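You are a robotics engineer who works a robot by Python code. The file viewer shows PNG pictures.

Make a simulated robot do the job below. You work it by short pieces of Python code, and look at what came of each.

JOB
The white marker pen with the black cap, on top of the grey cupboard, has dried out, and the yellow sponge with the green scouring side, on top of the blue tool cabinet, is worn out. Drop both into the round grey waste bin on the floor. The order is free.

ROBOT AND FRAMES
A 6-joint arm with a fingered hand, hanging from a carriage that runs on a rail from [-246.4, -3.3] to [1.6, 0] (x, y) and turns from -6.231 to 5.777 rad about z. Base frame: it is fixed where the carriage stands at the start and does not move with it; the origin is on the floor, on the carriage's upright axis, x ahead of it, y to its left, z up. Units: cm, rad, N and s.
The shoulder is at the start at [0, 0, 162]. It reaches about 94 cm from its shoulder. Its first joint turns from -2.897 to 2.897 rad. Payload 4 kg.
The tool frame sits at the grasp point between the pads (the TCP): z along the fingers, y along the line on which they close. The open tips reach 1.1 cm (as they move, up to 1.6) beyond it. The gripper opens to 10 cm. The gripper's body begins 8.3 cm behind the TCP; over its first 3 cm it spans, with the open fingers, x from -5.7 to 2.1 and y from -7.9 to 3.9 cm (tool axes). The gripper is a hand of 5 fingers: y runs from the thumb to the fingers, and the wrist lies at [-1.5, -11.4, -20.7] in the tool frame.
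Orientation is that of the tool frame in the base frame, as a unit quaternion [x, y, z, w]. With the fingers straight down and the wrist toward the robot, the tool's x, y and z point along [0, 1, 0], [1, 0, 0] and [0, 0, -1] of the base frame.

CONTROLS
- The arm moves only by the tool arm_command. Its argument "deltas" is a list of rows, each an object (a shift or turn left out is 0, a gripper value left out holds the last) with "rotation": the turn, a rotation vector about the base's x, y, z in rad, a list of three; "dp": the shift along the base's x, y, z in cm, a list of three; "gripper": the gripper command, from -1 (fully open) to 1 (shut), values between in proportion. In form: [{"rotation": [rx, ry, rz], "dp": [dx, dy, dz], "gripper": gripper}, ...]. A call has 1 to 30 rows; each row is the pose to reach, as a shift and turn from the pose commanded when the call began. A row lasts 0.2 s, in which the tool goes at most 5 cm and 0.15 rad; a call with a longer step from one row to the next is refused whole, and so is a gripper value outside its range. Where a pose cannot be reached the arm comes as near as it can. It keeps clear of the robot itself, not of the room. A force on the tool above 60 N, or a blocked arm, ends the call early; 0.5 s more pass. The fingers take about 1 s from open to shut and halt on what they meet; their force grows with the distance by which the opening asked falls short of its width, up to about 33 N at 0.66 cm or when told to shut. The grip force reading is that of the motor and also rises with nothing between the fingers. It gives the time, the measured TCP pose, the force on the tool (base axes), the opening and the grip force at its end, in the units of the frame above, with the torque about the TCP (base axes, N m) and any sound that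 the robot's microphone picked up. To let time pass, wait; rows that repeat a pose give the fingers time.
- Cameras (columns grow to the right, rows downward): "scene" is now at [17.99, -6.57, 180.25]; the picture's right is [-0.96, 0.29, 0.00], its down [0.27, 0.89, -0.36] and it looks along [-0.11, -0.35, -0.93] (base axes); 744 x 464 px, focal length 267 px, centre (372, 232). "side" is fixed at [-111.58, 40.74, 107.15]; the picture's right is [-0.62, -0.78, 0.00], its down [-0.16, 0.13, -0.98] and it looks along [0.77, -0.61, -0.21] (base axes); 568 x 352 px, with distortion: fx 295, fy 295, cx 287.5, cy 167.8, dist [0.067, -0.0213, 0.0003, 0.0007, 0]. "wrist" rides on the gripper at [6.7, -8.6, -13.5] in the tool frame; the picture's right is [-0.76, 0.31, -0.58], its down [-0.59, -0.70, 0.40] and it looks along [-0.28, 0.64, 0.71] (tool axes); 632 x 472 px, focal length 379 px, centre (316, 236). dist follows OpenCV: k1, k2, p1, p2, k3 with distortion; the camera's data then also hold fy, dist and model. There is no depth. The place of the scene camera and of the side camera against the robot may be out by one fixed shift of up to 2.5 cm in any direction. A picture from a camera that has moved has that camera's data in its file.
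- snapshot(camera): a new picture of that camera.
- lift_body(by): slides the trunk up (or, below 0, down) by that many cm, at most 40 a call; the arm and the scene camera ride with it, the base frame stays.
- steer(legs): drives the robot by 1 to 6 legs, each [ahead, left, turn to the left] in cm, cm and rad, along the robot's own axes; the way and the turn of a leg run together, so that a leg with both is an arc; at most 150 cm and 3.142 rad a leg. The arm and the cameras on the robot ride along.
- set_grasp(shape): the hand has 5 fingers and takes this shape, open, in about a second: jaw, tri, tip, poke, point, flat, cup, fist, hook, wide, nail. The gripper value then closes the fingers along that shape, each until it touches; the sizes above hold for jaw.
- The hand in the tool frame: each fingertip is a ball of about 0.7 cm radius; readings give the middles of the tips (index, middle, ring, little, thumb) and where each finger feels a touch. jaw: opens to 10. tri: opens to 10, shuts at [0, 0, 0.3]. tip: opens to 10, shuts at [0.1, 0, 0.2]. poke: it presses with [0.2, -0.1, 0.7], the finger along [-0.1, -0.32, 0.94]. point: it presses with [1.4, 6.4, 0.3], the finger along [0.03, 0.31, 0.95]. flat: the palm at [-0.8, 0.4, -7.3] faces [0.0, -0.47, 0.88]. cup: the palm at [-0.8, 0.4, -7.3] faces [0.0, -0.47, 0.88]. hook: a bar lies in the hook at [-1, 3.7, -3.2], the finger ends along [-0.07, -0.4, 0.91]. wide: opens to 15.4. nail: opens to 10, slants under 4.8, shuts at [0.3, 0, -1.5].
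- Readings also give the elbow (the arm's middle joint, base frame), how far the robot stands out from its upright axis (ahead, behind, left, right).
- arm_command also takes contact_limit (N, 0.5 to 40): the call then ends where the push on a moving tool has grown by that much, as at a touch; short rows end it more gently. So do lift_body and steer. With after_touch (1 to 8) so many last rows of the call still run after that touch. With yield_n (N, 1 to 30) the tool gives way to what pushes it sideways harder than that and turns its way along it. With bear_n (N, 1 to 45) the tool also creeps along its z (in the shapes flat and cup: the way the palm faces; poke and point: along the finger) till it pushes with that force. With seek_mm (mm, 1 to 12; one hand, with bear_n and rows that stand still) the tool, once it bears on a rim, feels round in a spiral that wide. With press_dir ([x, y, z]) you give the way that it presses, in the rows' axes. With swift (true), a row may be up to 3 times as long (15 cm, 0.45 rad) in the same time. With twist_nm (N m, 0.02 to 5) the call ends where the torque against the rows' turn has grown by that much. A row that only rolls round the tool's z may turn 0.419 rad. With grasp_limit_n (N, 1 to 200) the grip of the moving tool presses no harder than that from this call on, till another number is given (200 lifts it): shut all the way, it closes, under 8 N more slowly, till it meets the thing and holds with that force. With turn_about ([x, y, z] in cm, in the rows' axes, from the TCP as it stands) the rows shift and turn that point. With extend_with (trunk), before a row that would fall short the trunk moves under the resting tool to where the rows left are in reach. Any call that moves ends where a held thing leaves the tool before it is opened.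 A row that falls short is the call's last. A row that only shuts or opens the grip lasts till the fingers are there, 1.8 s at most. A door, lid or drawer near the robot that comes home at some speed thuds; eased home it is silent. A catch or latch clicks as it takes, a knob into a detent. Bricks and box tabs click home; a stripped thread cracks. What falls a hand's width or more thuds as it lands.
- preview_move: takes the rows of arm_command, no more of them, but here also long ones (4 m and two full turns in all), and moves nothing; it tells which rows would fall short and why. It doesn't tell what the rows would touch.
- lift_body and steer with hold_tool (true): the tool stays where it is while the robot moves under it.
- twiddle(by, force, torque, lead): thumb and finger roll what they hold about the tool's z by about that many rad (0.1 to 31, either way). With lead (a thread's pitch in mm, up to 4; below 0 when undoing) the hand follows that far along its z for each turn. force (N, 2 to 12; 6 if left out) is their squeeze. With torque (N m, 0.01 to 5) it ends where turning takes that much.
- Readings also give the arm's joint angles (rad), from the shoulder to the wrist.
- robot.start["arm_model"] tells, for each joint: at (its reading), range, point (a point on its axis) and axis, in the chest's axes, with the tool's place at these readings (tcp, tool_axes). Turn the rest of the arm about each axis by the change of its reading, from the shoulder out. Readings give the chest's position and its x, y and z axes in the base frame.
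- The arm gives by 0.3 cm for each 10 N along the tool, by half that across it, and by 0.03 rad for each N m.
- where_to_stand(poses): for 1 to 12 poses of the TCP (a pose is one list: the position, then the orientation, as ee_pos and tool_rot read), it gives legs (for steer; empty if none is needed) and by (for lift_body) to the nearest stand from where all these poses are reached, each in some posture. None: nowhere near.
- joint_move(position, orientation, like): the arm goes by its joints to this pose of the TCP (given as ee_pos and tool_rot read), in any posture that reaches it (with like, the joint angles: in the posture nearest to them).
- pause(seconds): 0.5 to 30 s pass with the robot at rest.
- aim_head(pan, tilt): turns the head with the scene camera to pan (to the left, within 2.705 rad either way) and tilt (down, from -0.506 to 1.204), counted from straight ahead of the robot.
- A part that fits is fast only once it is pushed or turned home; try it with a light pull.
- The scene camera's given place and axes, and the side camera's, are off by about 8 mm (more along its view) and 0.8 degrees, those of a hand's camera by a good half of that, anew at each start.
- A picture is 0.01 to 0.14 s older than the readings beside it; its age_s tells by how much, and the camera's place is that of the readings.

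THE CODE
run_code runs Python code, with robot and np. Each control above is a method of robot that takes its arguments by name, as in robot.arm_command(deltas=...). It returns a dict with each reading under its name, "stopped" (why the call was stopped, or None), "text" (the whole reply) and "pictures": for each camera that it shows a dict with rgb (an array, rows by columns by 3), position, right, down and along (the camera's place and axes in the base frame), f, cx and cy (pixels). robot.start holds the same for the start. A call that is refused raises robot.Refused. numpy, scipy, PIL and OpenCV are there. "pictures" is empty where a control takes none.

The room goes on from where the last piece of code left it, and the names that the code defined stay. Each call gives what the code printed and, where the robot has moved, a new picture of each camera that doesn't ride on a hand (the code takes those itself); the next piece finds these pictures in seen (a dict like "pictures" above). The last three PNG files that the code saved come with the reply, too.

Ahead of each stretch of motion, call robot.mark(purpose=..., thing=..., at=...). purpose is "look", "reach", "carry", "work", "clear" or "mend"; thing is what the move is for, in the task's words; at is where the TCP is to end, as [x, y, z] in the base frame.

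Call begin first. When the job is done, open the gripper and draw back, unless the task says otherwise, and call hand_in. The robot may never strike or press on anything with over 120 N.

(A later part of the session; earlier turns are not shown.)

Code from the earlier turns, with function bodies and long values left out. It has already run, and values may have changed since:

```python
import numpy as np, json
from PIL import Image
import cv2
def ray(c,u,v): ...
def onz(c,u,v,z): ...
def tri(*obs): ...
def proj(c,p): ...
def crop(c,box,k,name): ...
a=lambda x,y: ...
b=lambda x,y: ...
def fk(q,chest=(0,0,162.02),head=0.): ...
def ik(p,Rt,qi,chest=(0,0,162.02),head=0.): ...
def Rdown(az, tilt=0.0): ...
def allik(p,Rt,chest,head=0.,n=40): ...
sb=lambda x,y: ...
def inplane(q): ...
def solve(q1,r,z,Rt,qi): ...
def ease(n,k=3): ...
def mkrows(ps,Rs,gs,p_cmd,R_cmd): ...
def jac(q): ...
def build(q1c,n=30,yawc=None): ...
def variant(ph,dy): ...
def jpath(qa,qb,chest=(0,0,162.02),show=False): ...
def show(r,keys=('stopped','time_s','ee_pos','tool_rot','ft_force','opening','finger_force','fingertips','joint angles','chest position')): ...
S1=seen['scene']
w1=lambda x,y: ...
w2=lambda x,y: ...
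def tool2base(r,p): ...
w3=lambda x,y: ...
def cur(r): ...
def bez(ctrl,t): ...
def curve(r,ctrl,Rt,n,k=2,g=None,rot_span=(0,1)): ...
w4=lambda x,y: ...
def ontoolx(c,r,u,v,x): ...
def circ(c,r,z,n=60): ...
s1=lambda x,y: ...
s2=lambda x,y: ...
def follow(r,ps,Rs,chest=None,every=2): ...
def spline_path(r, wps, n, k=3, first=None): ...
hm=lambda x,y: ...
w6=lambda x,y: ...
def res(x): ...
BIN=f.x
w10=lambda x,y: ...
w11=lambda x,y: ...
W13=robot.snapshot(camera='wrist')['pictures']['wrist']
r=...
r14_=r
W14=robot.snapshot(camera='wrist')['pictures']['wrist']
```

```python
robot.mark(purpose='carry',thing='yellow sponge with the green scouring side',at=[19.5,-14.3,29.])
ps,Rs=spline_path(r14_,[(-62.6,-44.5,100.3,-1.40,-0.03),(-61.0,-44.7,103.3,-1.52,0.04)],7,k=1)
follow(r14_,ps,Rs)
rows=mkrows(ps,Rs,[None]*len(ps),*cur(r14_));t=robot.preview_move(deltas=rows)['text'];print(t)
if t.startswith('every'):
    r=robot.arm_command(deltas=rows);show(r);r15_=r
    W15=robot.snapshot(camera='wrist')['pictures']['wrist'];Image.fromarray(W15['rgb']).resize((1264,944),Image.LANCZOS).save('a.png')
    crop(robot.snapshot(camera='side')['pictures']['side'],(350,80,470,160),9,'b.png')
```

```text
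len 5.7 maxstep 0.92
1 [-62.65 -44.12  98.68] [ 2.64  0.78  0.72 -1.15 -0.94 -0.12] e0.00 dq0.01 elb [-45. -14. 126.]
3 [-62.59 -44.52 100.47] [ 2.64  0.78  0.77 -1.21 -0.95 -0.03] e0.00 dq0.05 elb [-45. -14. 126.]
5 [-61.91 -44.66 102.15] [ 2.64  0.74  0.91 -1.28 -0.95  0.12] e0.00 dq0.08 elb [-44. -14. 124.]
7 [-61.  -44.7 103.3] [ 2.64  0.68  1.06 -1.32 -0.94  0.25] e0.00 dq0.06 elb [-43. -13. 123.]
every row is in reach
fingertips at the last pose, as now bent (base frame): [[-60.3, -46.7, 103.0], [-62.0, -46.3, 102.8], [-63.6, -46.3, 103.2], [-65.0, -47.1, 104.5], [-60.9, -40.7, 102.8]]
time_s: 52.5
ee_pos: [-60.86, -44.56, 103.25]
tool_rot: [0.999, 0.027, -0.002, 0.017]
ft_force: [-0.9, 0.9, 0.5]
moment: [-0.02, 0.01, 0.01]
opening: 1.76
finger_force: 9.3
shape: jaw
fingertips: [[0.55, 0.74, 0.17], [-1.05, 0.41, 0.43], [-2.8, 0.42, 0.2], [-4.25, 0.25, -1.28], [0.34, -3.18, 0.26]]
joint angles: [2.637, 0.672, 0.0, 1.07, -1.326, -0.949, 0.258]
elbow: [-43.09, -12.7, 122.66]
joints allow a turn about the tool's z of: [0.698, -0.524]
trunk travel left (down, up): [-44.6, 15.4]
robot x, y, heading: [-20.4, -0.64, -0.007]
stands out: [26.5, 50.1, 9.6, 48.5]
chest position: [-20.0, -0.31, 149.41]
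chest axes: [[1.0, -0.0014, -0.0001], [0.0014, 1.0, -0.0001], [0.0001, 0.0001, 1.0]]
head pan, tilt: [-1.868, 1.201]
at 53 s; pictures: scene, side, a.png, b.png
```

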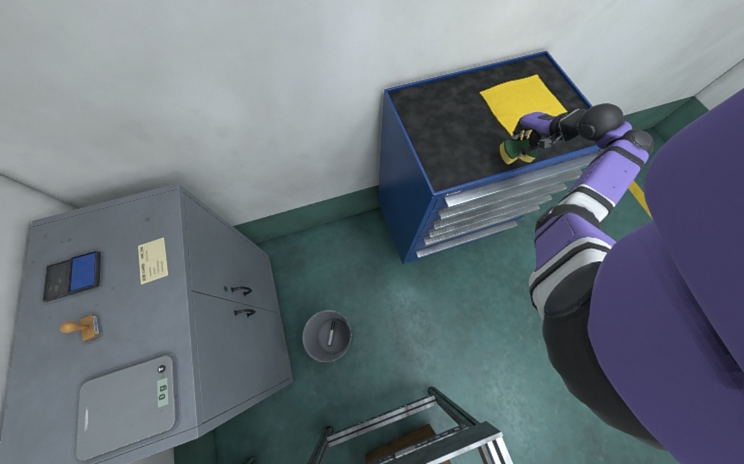

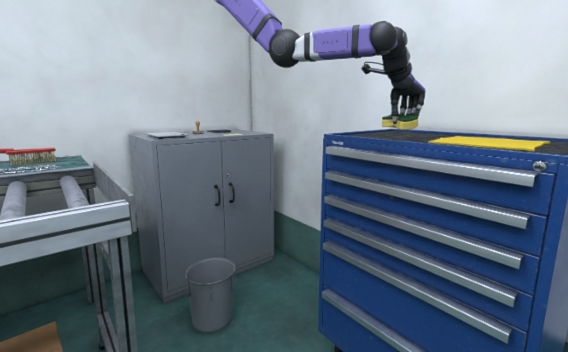

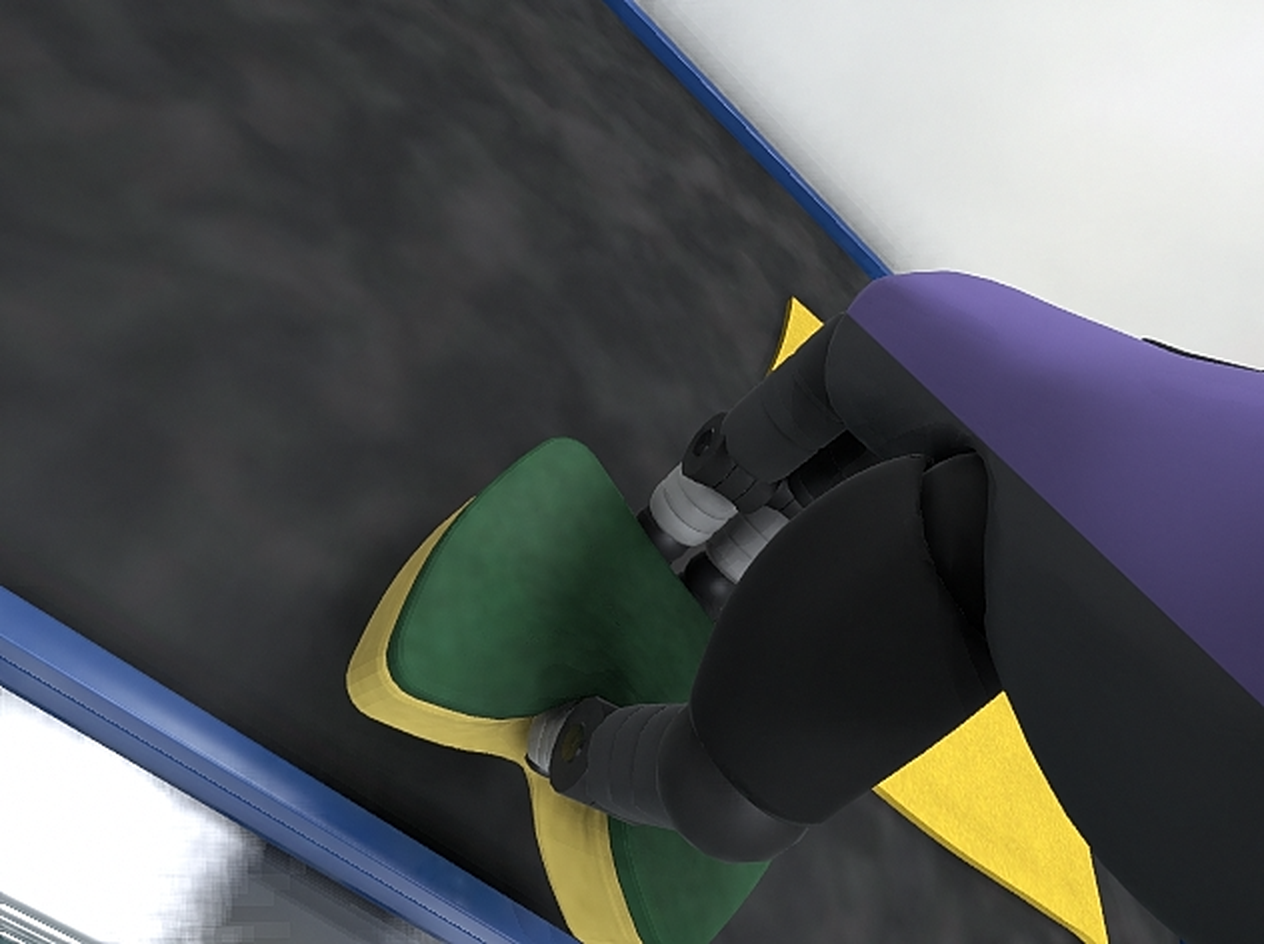

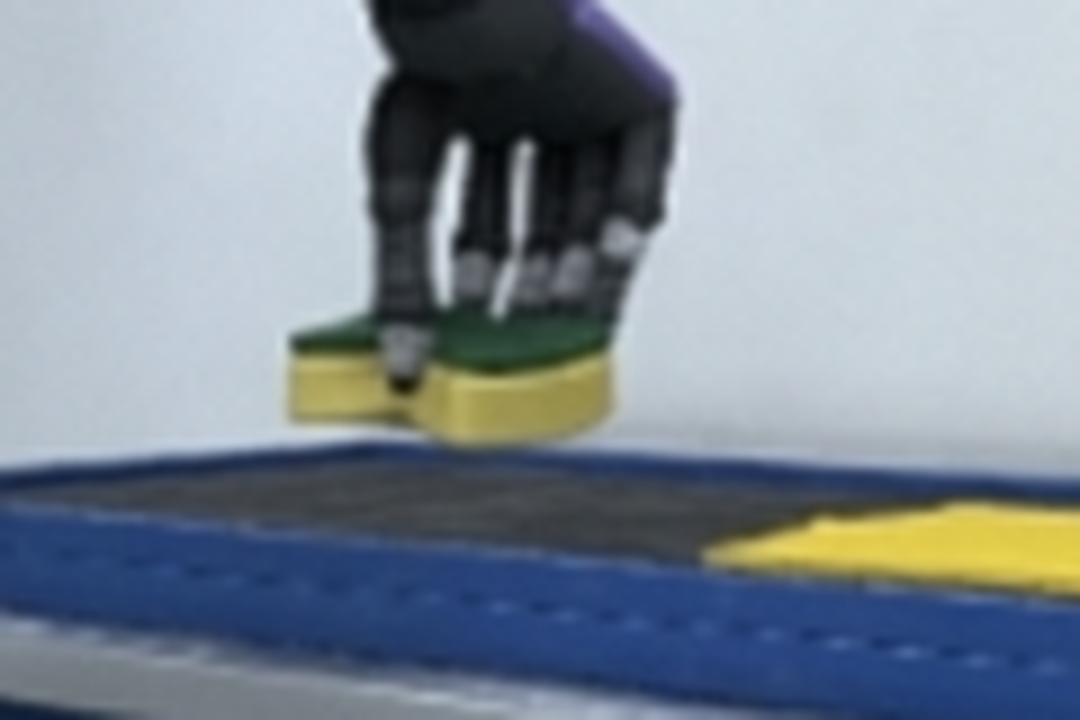

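```python
hb=-0.38;Rb=Rdown(hb);drop2=np.array([18.6,-14,0])+0.7*Rb[:,0]+1.5*Rb[:,1];print(drop2)
ps,Rs=spline_path(r15_,[(-52,-44,104,-1.66,0.1),(-38,-42.5,103.8,-1.7,0.16),(-23,-39,102,-1.5,0.16),(-5,-31,92,-1.05,0.08),(11,-21,78,-0.6,0.02),(drop2[0],drop2[1],69,hb,0)],27)
qe=follow(r15_,ps,Rs,every=1)
rows=mkrows(ps,Rs,[None]*len(ps),*cur(r15_));t=robot.preview_move(deltas=rows)['text'];print(t)
print('max |q5| ok?')
```

```text
[ 20.25 -13.91   0.  ]
len 99.0 maxstep 4.07
1 [-59.52 -44.49 103.42] [ 2.63  0.63  1.16 -1.35 -0.95  0.33] e0.00 dq0.09 elb [-42. -12. 122.]
2 [-57.27 -44.37 103.68] [ 2.61  0.55  1.31 -1.37 -0.97  0.44] e0.00 dq0.15 elb [-40. -12. 120.]
3 [-54.13 -44.16 103.94] [ 2.59  0.45  1.48 -1.39 -0.99  0.55] e0.00 dq0.17 elb [-37. -11. 118.]
4 [-50.07 -43.84 104.  ] [ 2.54  0.35  1.65 -1.38 -1.    0.63] e0.00 dq0.17 elb [-33.  -9. 116.]
5 [-46.02 -43.47 103.96] [ 2.5   0.24  1.79 -1.35 -1.02  0.67] e0.00 dq0.14 elb [-30.  -8. 114.]
6 [-41.97 -43.03 103.89] [ 2.44  0.14  1.91 -1.29 -1.04  0.68] e0.00 dq0.12 elb [-27.  -6. 113.]
7 [-37.94 -42.49 103.8 ] [ 2.36  0.05  2.02 -1.2  -1.07  0.66] e0.00 dq0.10 elb [-24.  -4. 113.]
8 [-33.94 -41.79 103.58] [ 2.28 -0.03  2.09 -1.12 -1.1   0.62] e0.00 dq0.08 elb [-22.  -2. 112.]
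9 [-29.98 -40.92 103.15] [ 2.21 -0.1   2.14 -1.05 -1.1   0.57] e0.00 dq0.08 elb [-20.  -0. 112.]
10 [-26.09 -39.91 102.57] [ 2.12 -0.17  2.18 -0.98 -1.09  0.51] e0.00 dq0.08 elb [-19.   2. 112.]
11 [-22.25 -38.76 101.83] [ 2.02 -0.24  2.21 -0.87 -1.07  0.41] e0.00 dq0.11 elb [-18.   5. 112.]
12 [-18.6  -37.46 100.59] [ 1.9  -0.31  2.21 -0.74 -1.05  0.31] e0.00 dq0.13 elb [-18.   7. 113.]
13 [-15.2  -36.05  98.88] [ 1.78 -0.35  2.19 -0.62 -1.02  0.22] e0.00 dq0.12 elb [-18.   9. 113.]
14 [-11.98 -34.56  96.89] [ 1.65 -0.38  2.15 -0.52 -0.98  0.14] e0.00 dq0.13 elb [-19.  10. 114.]
15 [ -8.88 -33.02  94.75] [ 1.52 -0.4   2.1  -0.42 -0.94  0.08] e0.00 dq0.13 elb [-21.  11. 114.]
16 [ -5.82 -31.43  92.57] [ 1.38 -0.41  2.05 -0.33 -0.9   0.03] e0.00 dq0.14 elb [-22.  11. 114.]
17 [ -2.8  -29.81  90.39] [ 1.23 -0.4   1.98 -0.24 -0.86  0.  ] e0.00 dq0.14 elb [-24.  10. 114.]
18 [  0.09 -28.14  88.06] [ 1.1  -0.39  1.9  -0.18 -0.81 -0.02] e0.00 dq0.13 elb [-25.   9. 114.]
19 [  2.87 -26.44  85.63] [ 0.98 -0.36  1.81 -0.13 -0.76 -0.02] e0.00 dq0.12 elb [-25.   8. 113.]
20 [  5.57 -24.69  83.13] [ 0.87 -0.32  1.71 -0.1  -0.71 -0.03] e0.00 dq0.11 elb [-25.   6. 113.]
21 [  8.23 -22.91  80.61] [ 0.76 -0.28  1.6  -0.07 -0.65 -0.03] e0.00 dq0.11 elb [-25.   4. 113.]
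22 [ 10.87 -21.09  78.12] [ 0.66 -0.22  1.48 -0.04 -0.59 -0.02] e0.00 dq0.12 elb [-24.   2. 112.]
23 [ 13.5  -19.2   75.65] [ 0.56 -0.16  1.34 -0.02 -0.52 -0.01] e0.00 dq0.14 elb [-22.   1. 112.]
24 [ 16.08 -17.26  73.16] [ 0.48 -0.08  1.17 -0.   -0.44 -0.  ] e0.00 dq0.16 elb [-19.  -1. 112.]
25 [ 18.04 -15.71  71.22] [ 0.42 -0.    1.02  0.01 -0.37  0.01] e0.00 dq0.15 elb [-17.  -2. 112.]
26 [ 19.43 -14.59  69.83] [ 0.37  0.06  0.89  0.02 -0.31  0.02] e0.00 dq0.13 elb [-15.  -2. 113.]
27 [ 20.25 -13.91  69.  ] [ 0.35  0.1   0.8   0.02 -0.26  0.02] e0.00 dq0.09 elb [-13.  -3. 113.]
every row is in reach
fingertips at the last pose, as now bent (base frame): [[21.2, -13.7, 68.8], [20.2, -15.2, 68.6], [19.6, -16.7, 68.8], [18.8, -18.1, 70.3], [17.4, -12.5, 68.7]]
max |q5| ok?
at 53 s; pictures: scene, side
```

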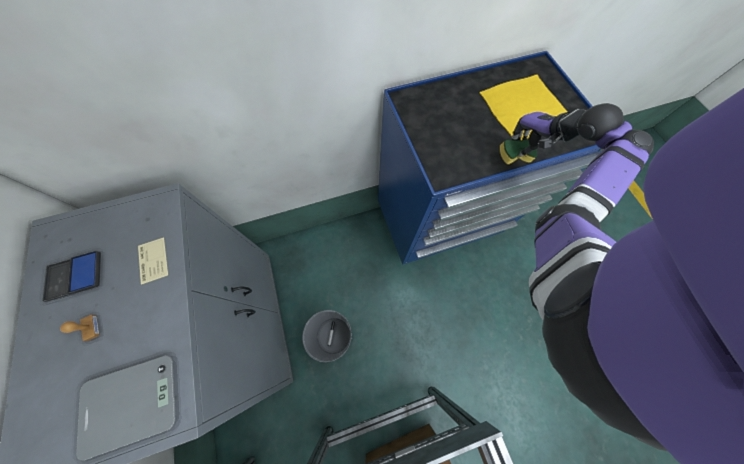

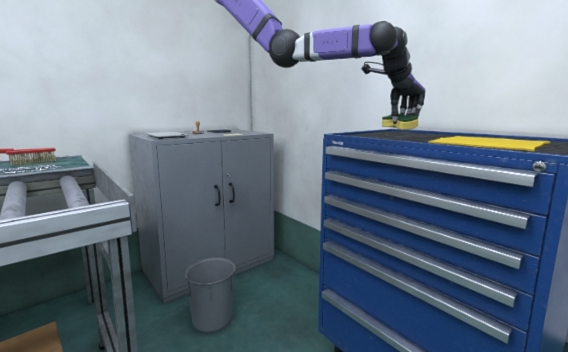

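```python
robot.mark(purpose='carry',thing='yellow sponge with the green scouring side',at=[float(drop2[0]),float(drop2[1]),29.])
r=robot.arm_command(deltas=rows);show(r);r16_=r
W16=robot.snapshot(camera='wrist')['pictures']['wrist'];Image.fromarray(W16['rgb']).save('b.png')
px=W16['rgb'][250:330,215:290].astype(int);green=((px[...,1]>px[...,0]+20)&(px[...,1]>px[...,2]+12)).mean();print('green',green)
if r['stopped'] is None and r['opening']>0.9 and np.linalg.norm(np.array(r['ee_pos'])-ps[-1])<1.5:
    r=robot.lift_body(by=-40);show(r);r17_=r
    W17=robot.snapshot(camera='wrist')['pictures']['wrist'];Image.fromarray(W17['rgb']).save('a.png')
```

```text
time_s: 58.4
ee_pos: [20.14, -14.13, 68.91]
tool_rot: [0.828, 0.561, 0.003, 0.0]
ft_force: [-0.1, 0.1, 0.1]
moment: [0.01, 0.0, -0.01]
opening: 1.74
finger_force: 9.3
shape: jaw
fingertips: [[0.55, 0.74, 0.17], [-1.05, 0.41, 0.43], [-2.77, 0.31, 0.19], [-4.25, 0.25, -1.28], [0.34, -3.18, 0.26]]
joint angles: [0.36, 0.105, 0.0, 0.798, 0.009, -0.253, 0.017]
elbow: [-12.87, -2.82, 113.07]
joints allow a turn about the tool's z of: [0.698, -0.524]
trunk travel left (down, up): [-44.6, 15.4]
robot x, y, heading: [-20.4, -0.64, -0.007]
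stands out: [44.5, 9.4, 9.4, 20.4]
chest position: [-20.0, -0.3, 149.41]
chest axes: [[1.0, -0.0014, -0.0001], [0.0014, 1.0, 0.0001], [0.0001, -0.0001, 1.0]]
head pan, tilt: [-1.868, 1.201]
green 0.9648333333333333
time_s: 63.7
ee_pos: [20.24, -14.13, 29.19]
tool_rot: [0.828, 0.561, 0.003, 0.001]
ft_force: [-0.1, 0.5, -0.2]
moment: [-0.03, 0.01, 0.05]
opening: 1.74
finger_force: 8.7
shape: jaw
fingertips: [[0.55, 0.74, 0.17], [-1.05, 0.41, 0.43], [-2.77, 0.31, 0.19], [-4.25, 0.25, -1.28], [0.34, -3.18, 0.26]]
joint angles: [0.36, 0.11, 0.0, 0.785, 0.009, -0.244, 0.017]
elbow: [-12.83, -3.18, 73.1]
trunk travel left (down, up): [-4.6, 55.4]
robot x, y, heading: [-20.4, -0.64, -0.007]
stands out: [44.5, 9.4, 9.4, 20.4]
chest position: [-20.09, -0.3, 109.44]
chest axes: [[1.0, -0.0014, 0.0001], [0.0014, 1.0, 0.0], [-0.0001, 0.0, 1.0]]
head pan, tilt: [-1.868, 1.201]
at 64 s; pictures: scene, side, b.png, a.png
```

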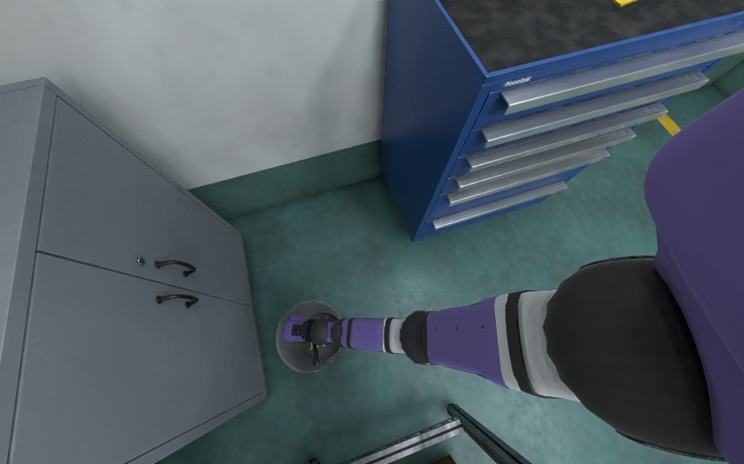

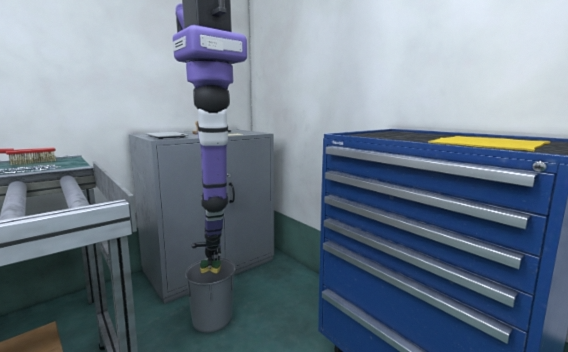

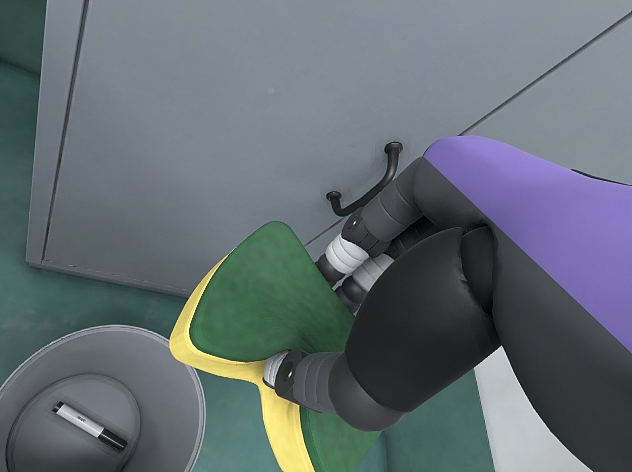

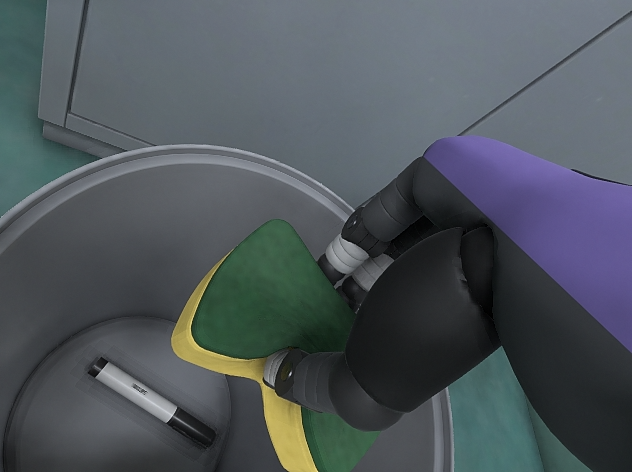

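```python
robot.mark(purpose='clear',thing='yellow sponge with the green scouring side',at=[20.2,-14.1,64.])
r=robot.arm_command(deltas=[{'gripper':-1.0}]);show(r);r18_=r
W18=robot.snapshot(camera='wrist')['pictures']['wrist'];Image.fromarray(W18['rgb']).save('a.png')
```

```text
time_s: 64.9
ee_pos: [20.22, -14.13, 29.16]
tool_rot: [0.828, 0.561, 0.003, 0.001]
ft_force: [-0.2, 0.2, 0.0]
mean force: [-0.05, 0.02, -0.28]
moment: [0.02, 0.0, -0.04]
opening: 9.92
finger_force: 0.0
shape: jaw
fingertips: [[0.59, 5.61, -0.03], [-1.15, 5.77, 0.27], [-2.73, 5.8, -0.05], [-4.26, 5.37, -2.07], [0.03, -5.86, 0.36]]
joint angles: [0.36, 0.112, 0.0, 0.782, 0.009, -0.243, 0.017]
elbow: [-12.83, -3.18, 73.1]
joints allow a turn about the tool's z of: [0.698, -0.524]
trunk travel left (down, up): [-4.6, 55.4]
robot x, y, heading: [-20.4, -0.64, -0.007]
stands out: [46.9, 9.4, 9.4, 20.7]
chest position: [-20.11, -0.29, 109.44]
chest axes: [[1.0, -0.0014, 0.0], [0.0014, 1.0, 0.0], [0.0, 0.0, 1.0]]
head pan, tilt: [-1.868, 1.201]
heard: thud
at 65 s; pictures: scene, side, a.png
```

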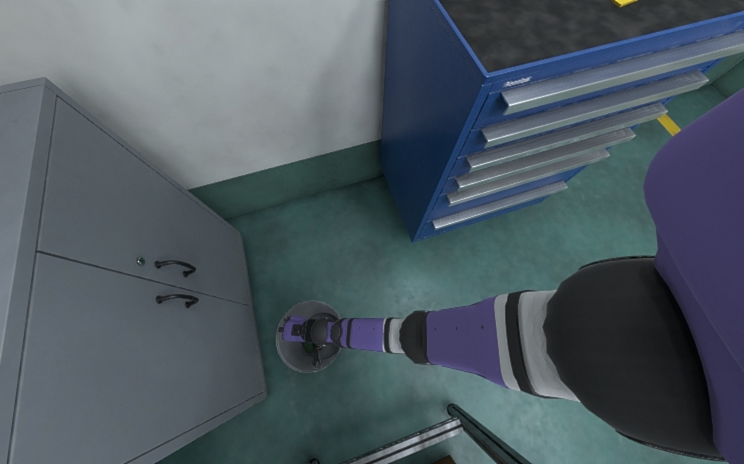

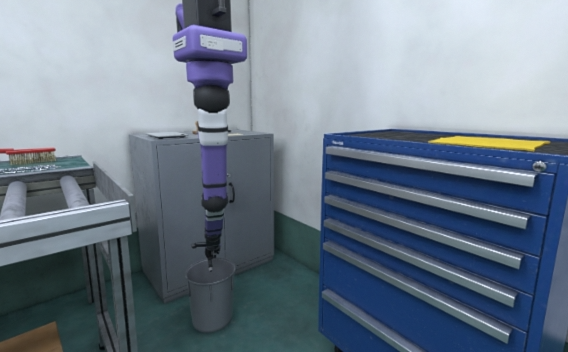

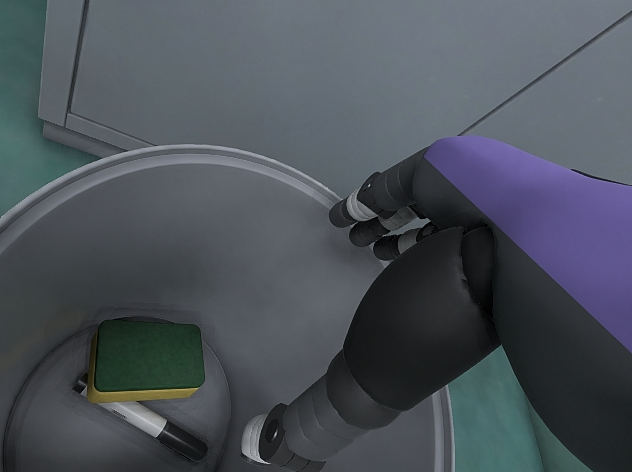

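```python
r=robot.lift_body(by=35);show(r)
W19=robot.snapshot(camera='wrist')['pictures']['wrist'];Image.fromarray(W19['rgb']).save('a.png')
Sf=robot.snapshot(camera='scene')['pictures']['scene'];im=cv2.resize(Sf['rgb'],None,fx=2,fy=2,interpolation=cv2.INTER_CUBIC)
# where the other things were at the start
old=[onz(*a(292,546),96.5),onz(*a(330,298),90.8),onz(*a(172,468),90.5),onz(*a(460,282),90),onz(*a(577,380),90),onz(*a(597,685),92),onz(S1,512,107,95.7),onz(S1,598,134,95.7),onz(S1,561.5,91.5,95.7)]
for p in old+list(circ(BIN,BIN[2],BIN[3],16)):
    u=(proj(Sf,p)+.5)*2;cv2.circle(im,(int(u[0]),int(u[1])),3,(255,0,0),-1)
Image.fromarray(im).save('b.png')
```

```text
time_s: 70.3
ee_pos: [20.14, -14.08, 63.78]
tool_rot: [0.828, 0.561, 0.003, 0.001]
ft_force: [0.0, -0.1, -1.1]
moment: [0.03, 0.02, 0.01]
opening: 9.91
finger_force: 0.1
shape: jaw
fingertips: [[0.59, 5.61, -0.03], [-1.15, 5.77, 0.27], [-2.73, 5.8, -0.05], [-4.26, 5.37, -2.07], [0.03, -5.86, 0.36]]
joint angles: [0.36, 0.106, 0.0, 0.794, 0.009, -0.251, 0.017]
elbow: [-12.72, -3.0, 107.67]
trunk travel left (down, up): [-39.6, 20.4]
robot x, y, heading: [-20.4, -0.64, -0.007]
stands out: [46.9, 9.4, 9.4, 20.7]
chest position: [-20.11, -0.09, 144.39]
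chest axes: [[1.0, -0.0014, 0.0], [0.0014, 1.0, 0.0], [0.0, 0.0, 1.0]]
head pan, tilt: [-1.868, 1.201]
at 70 s; pictures: scene, side, a.png, b.png
```

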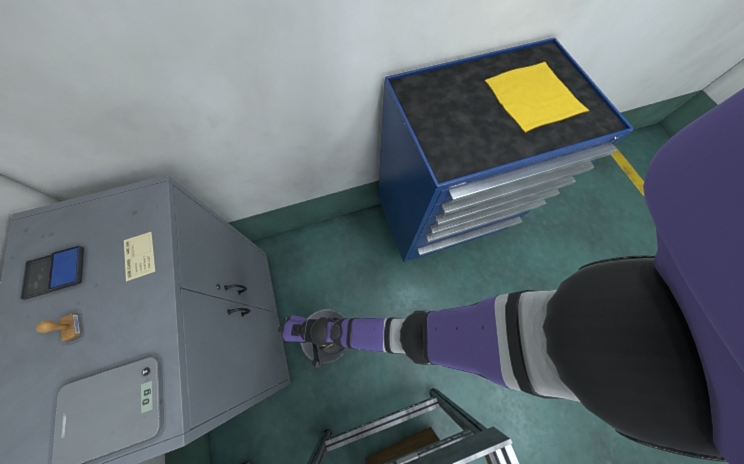

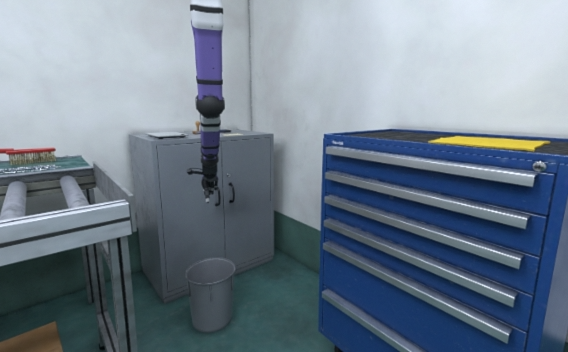

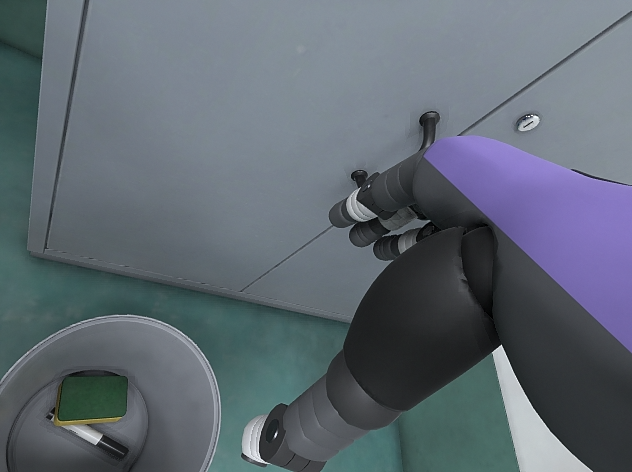

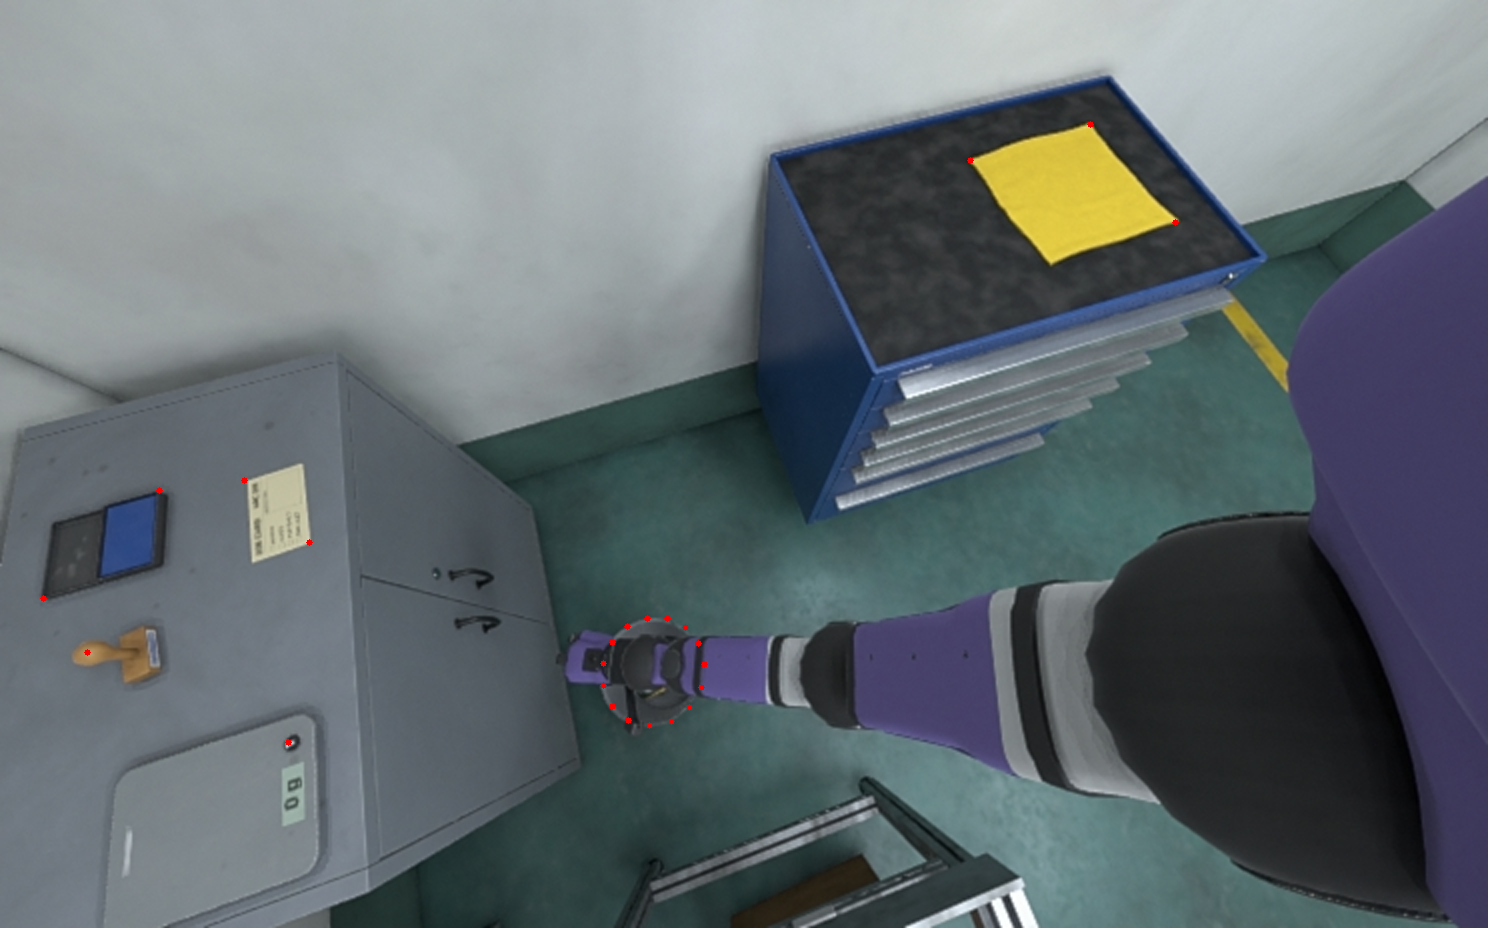

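Request:
hand_in()

```text
Handed in.
```

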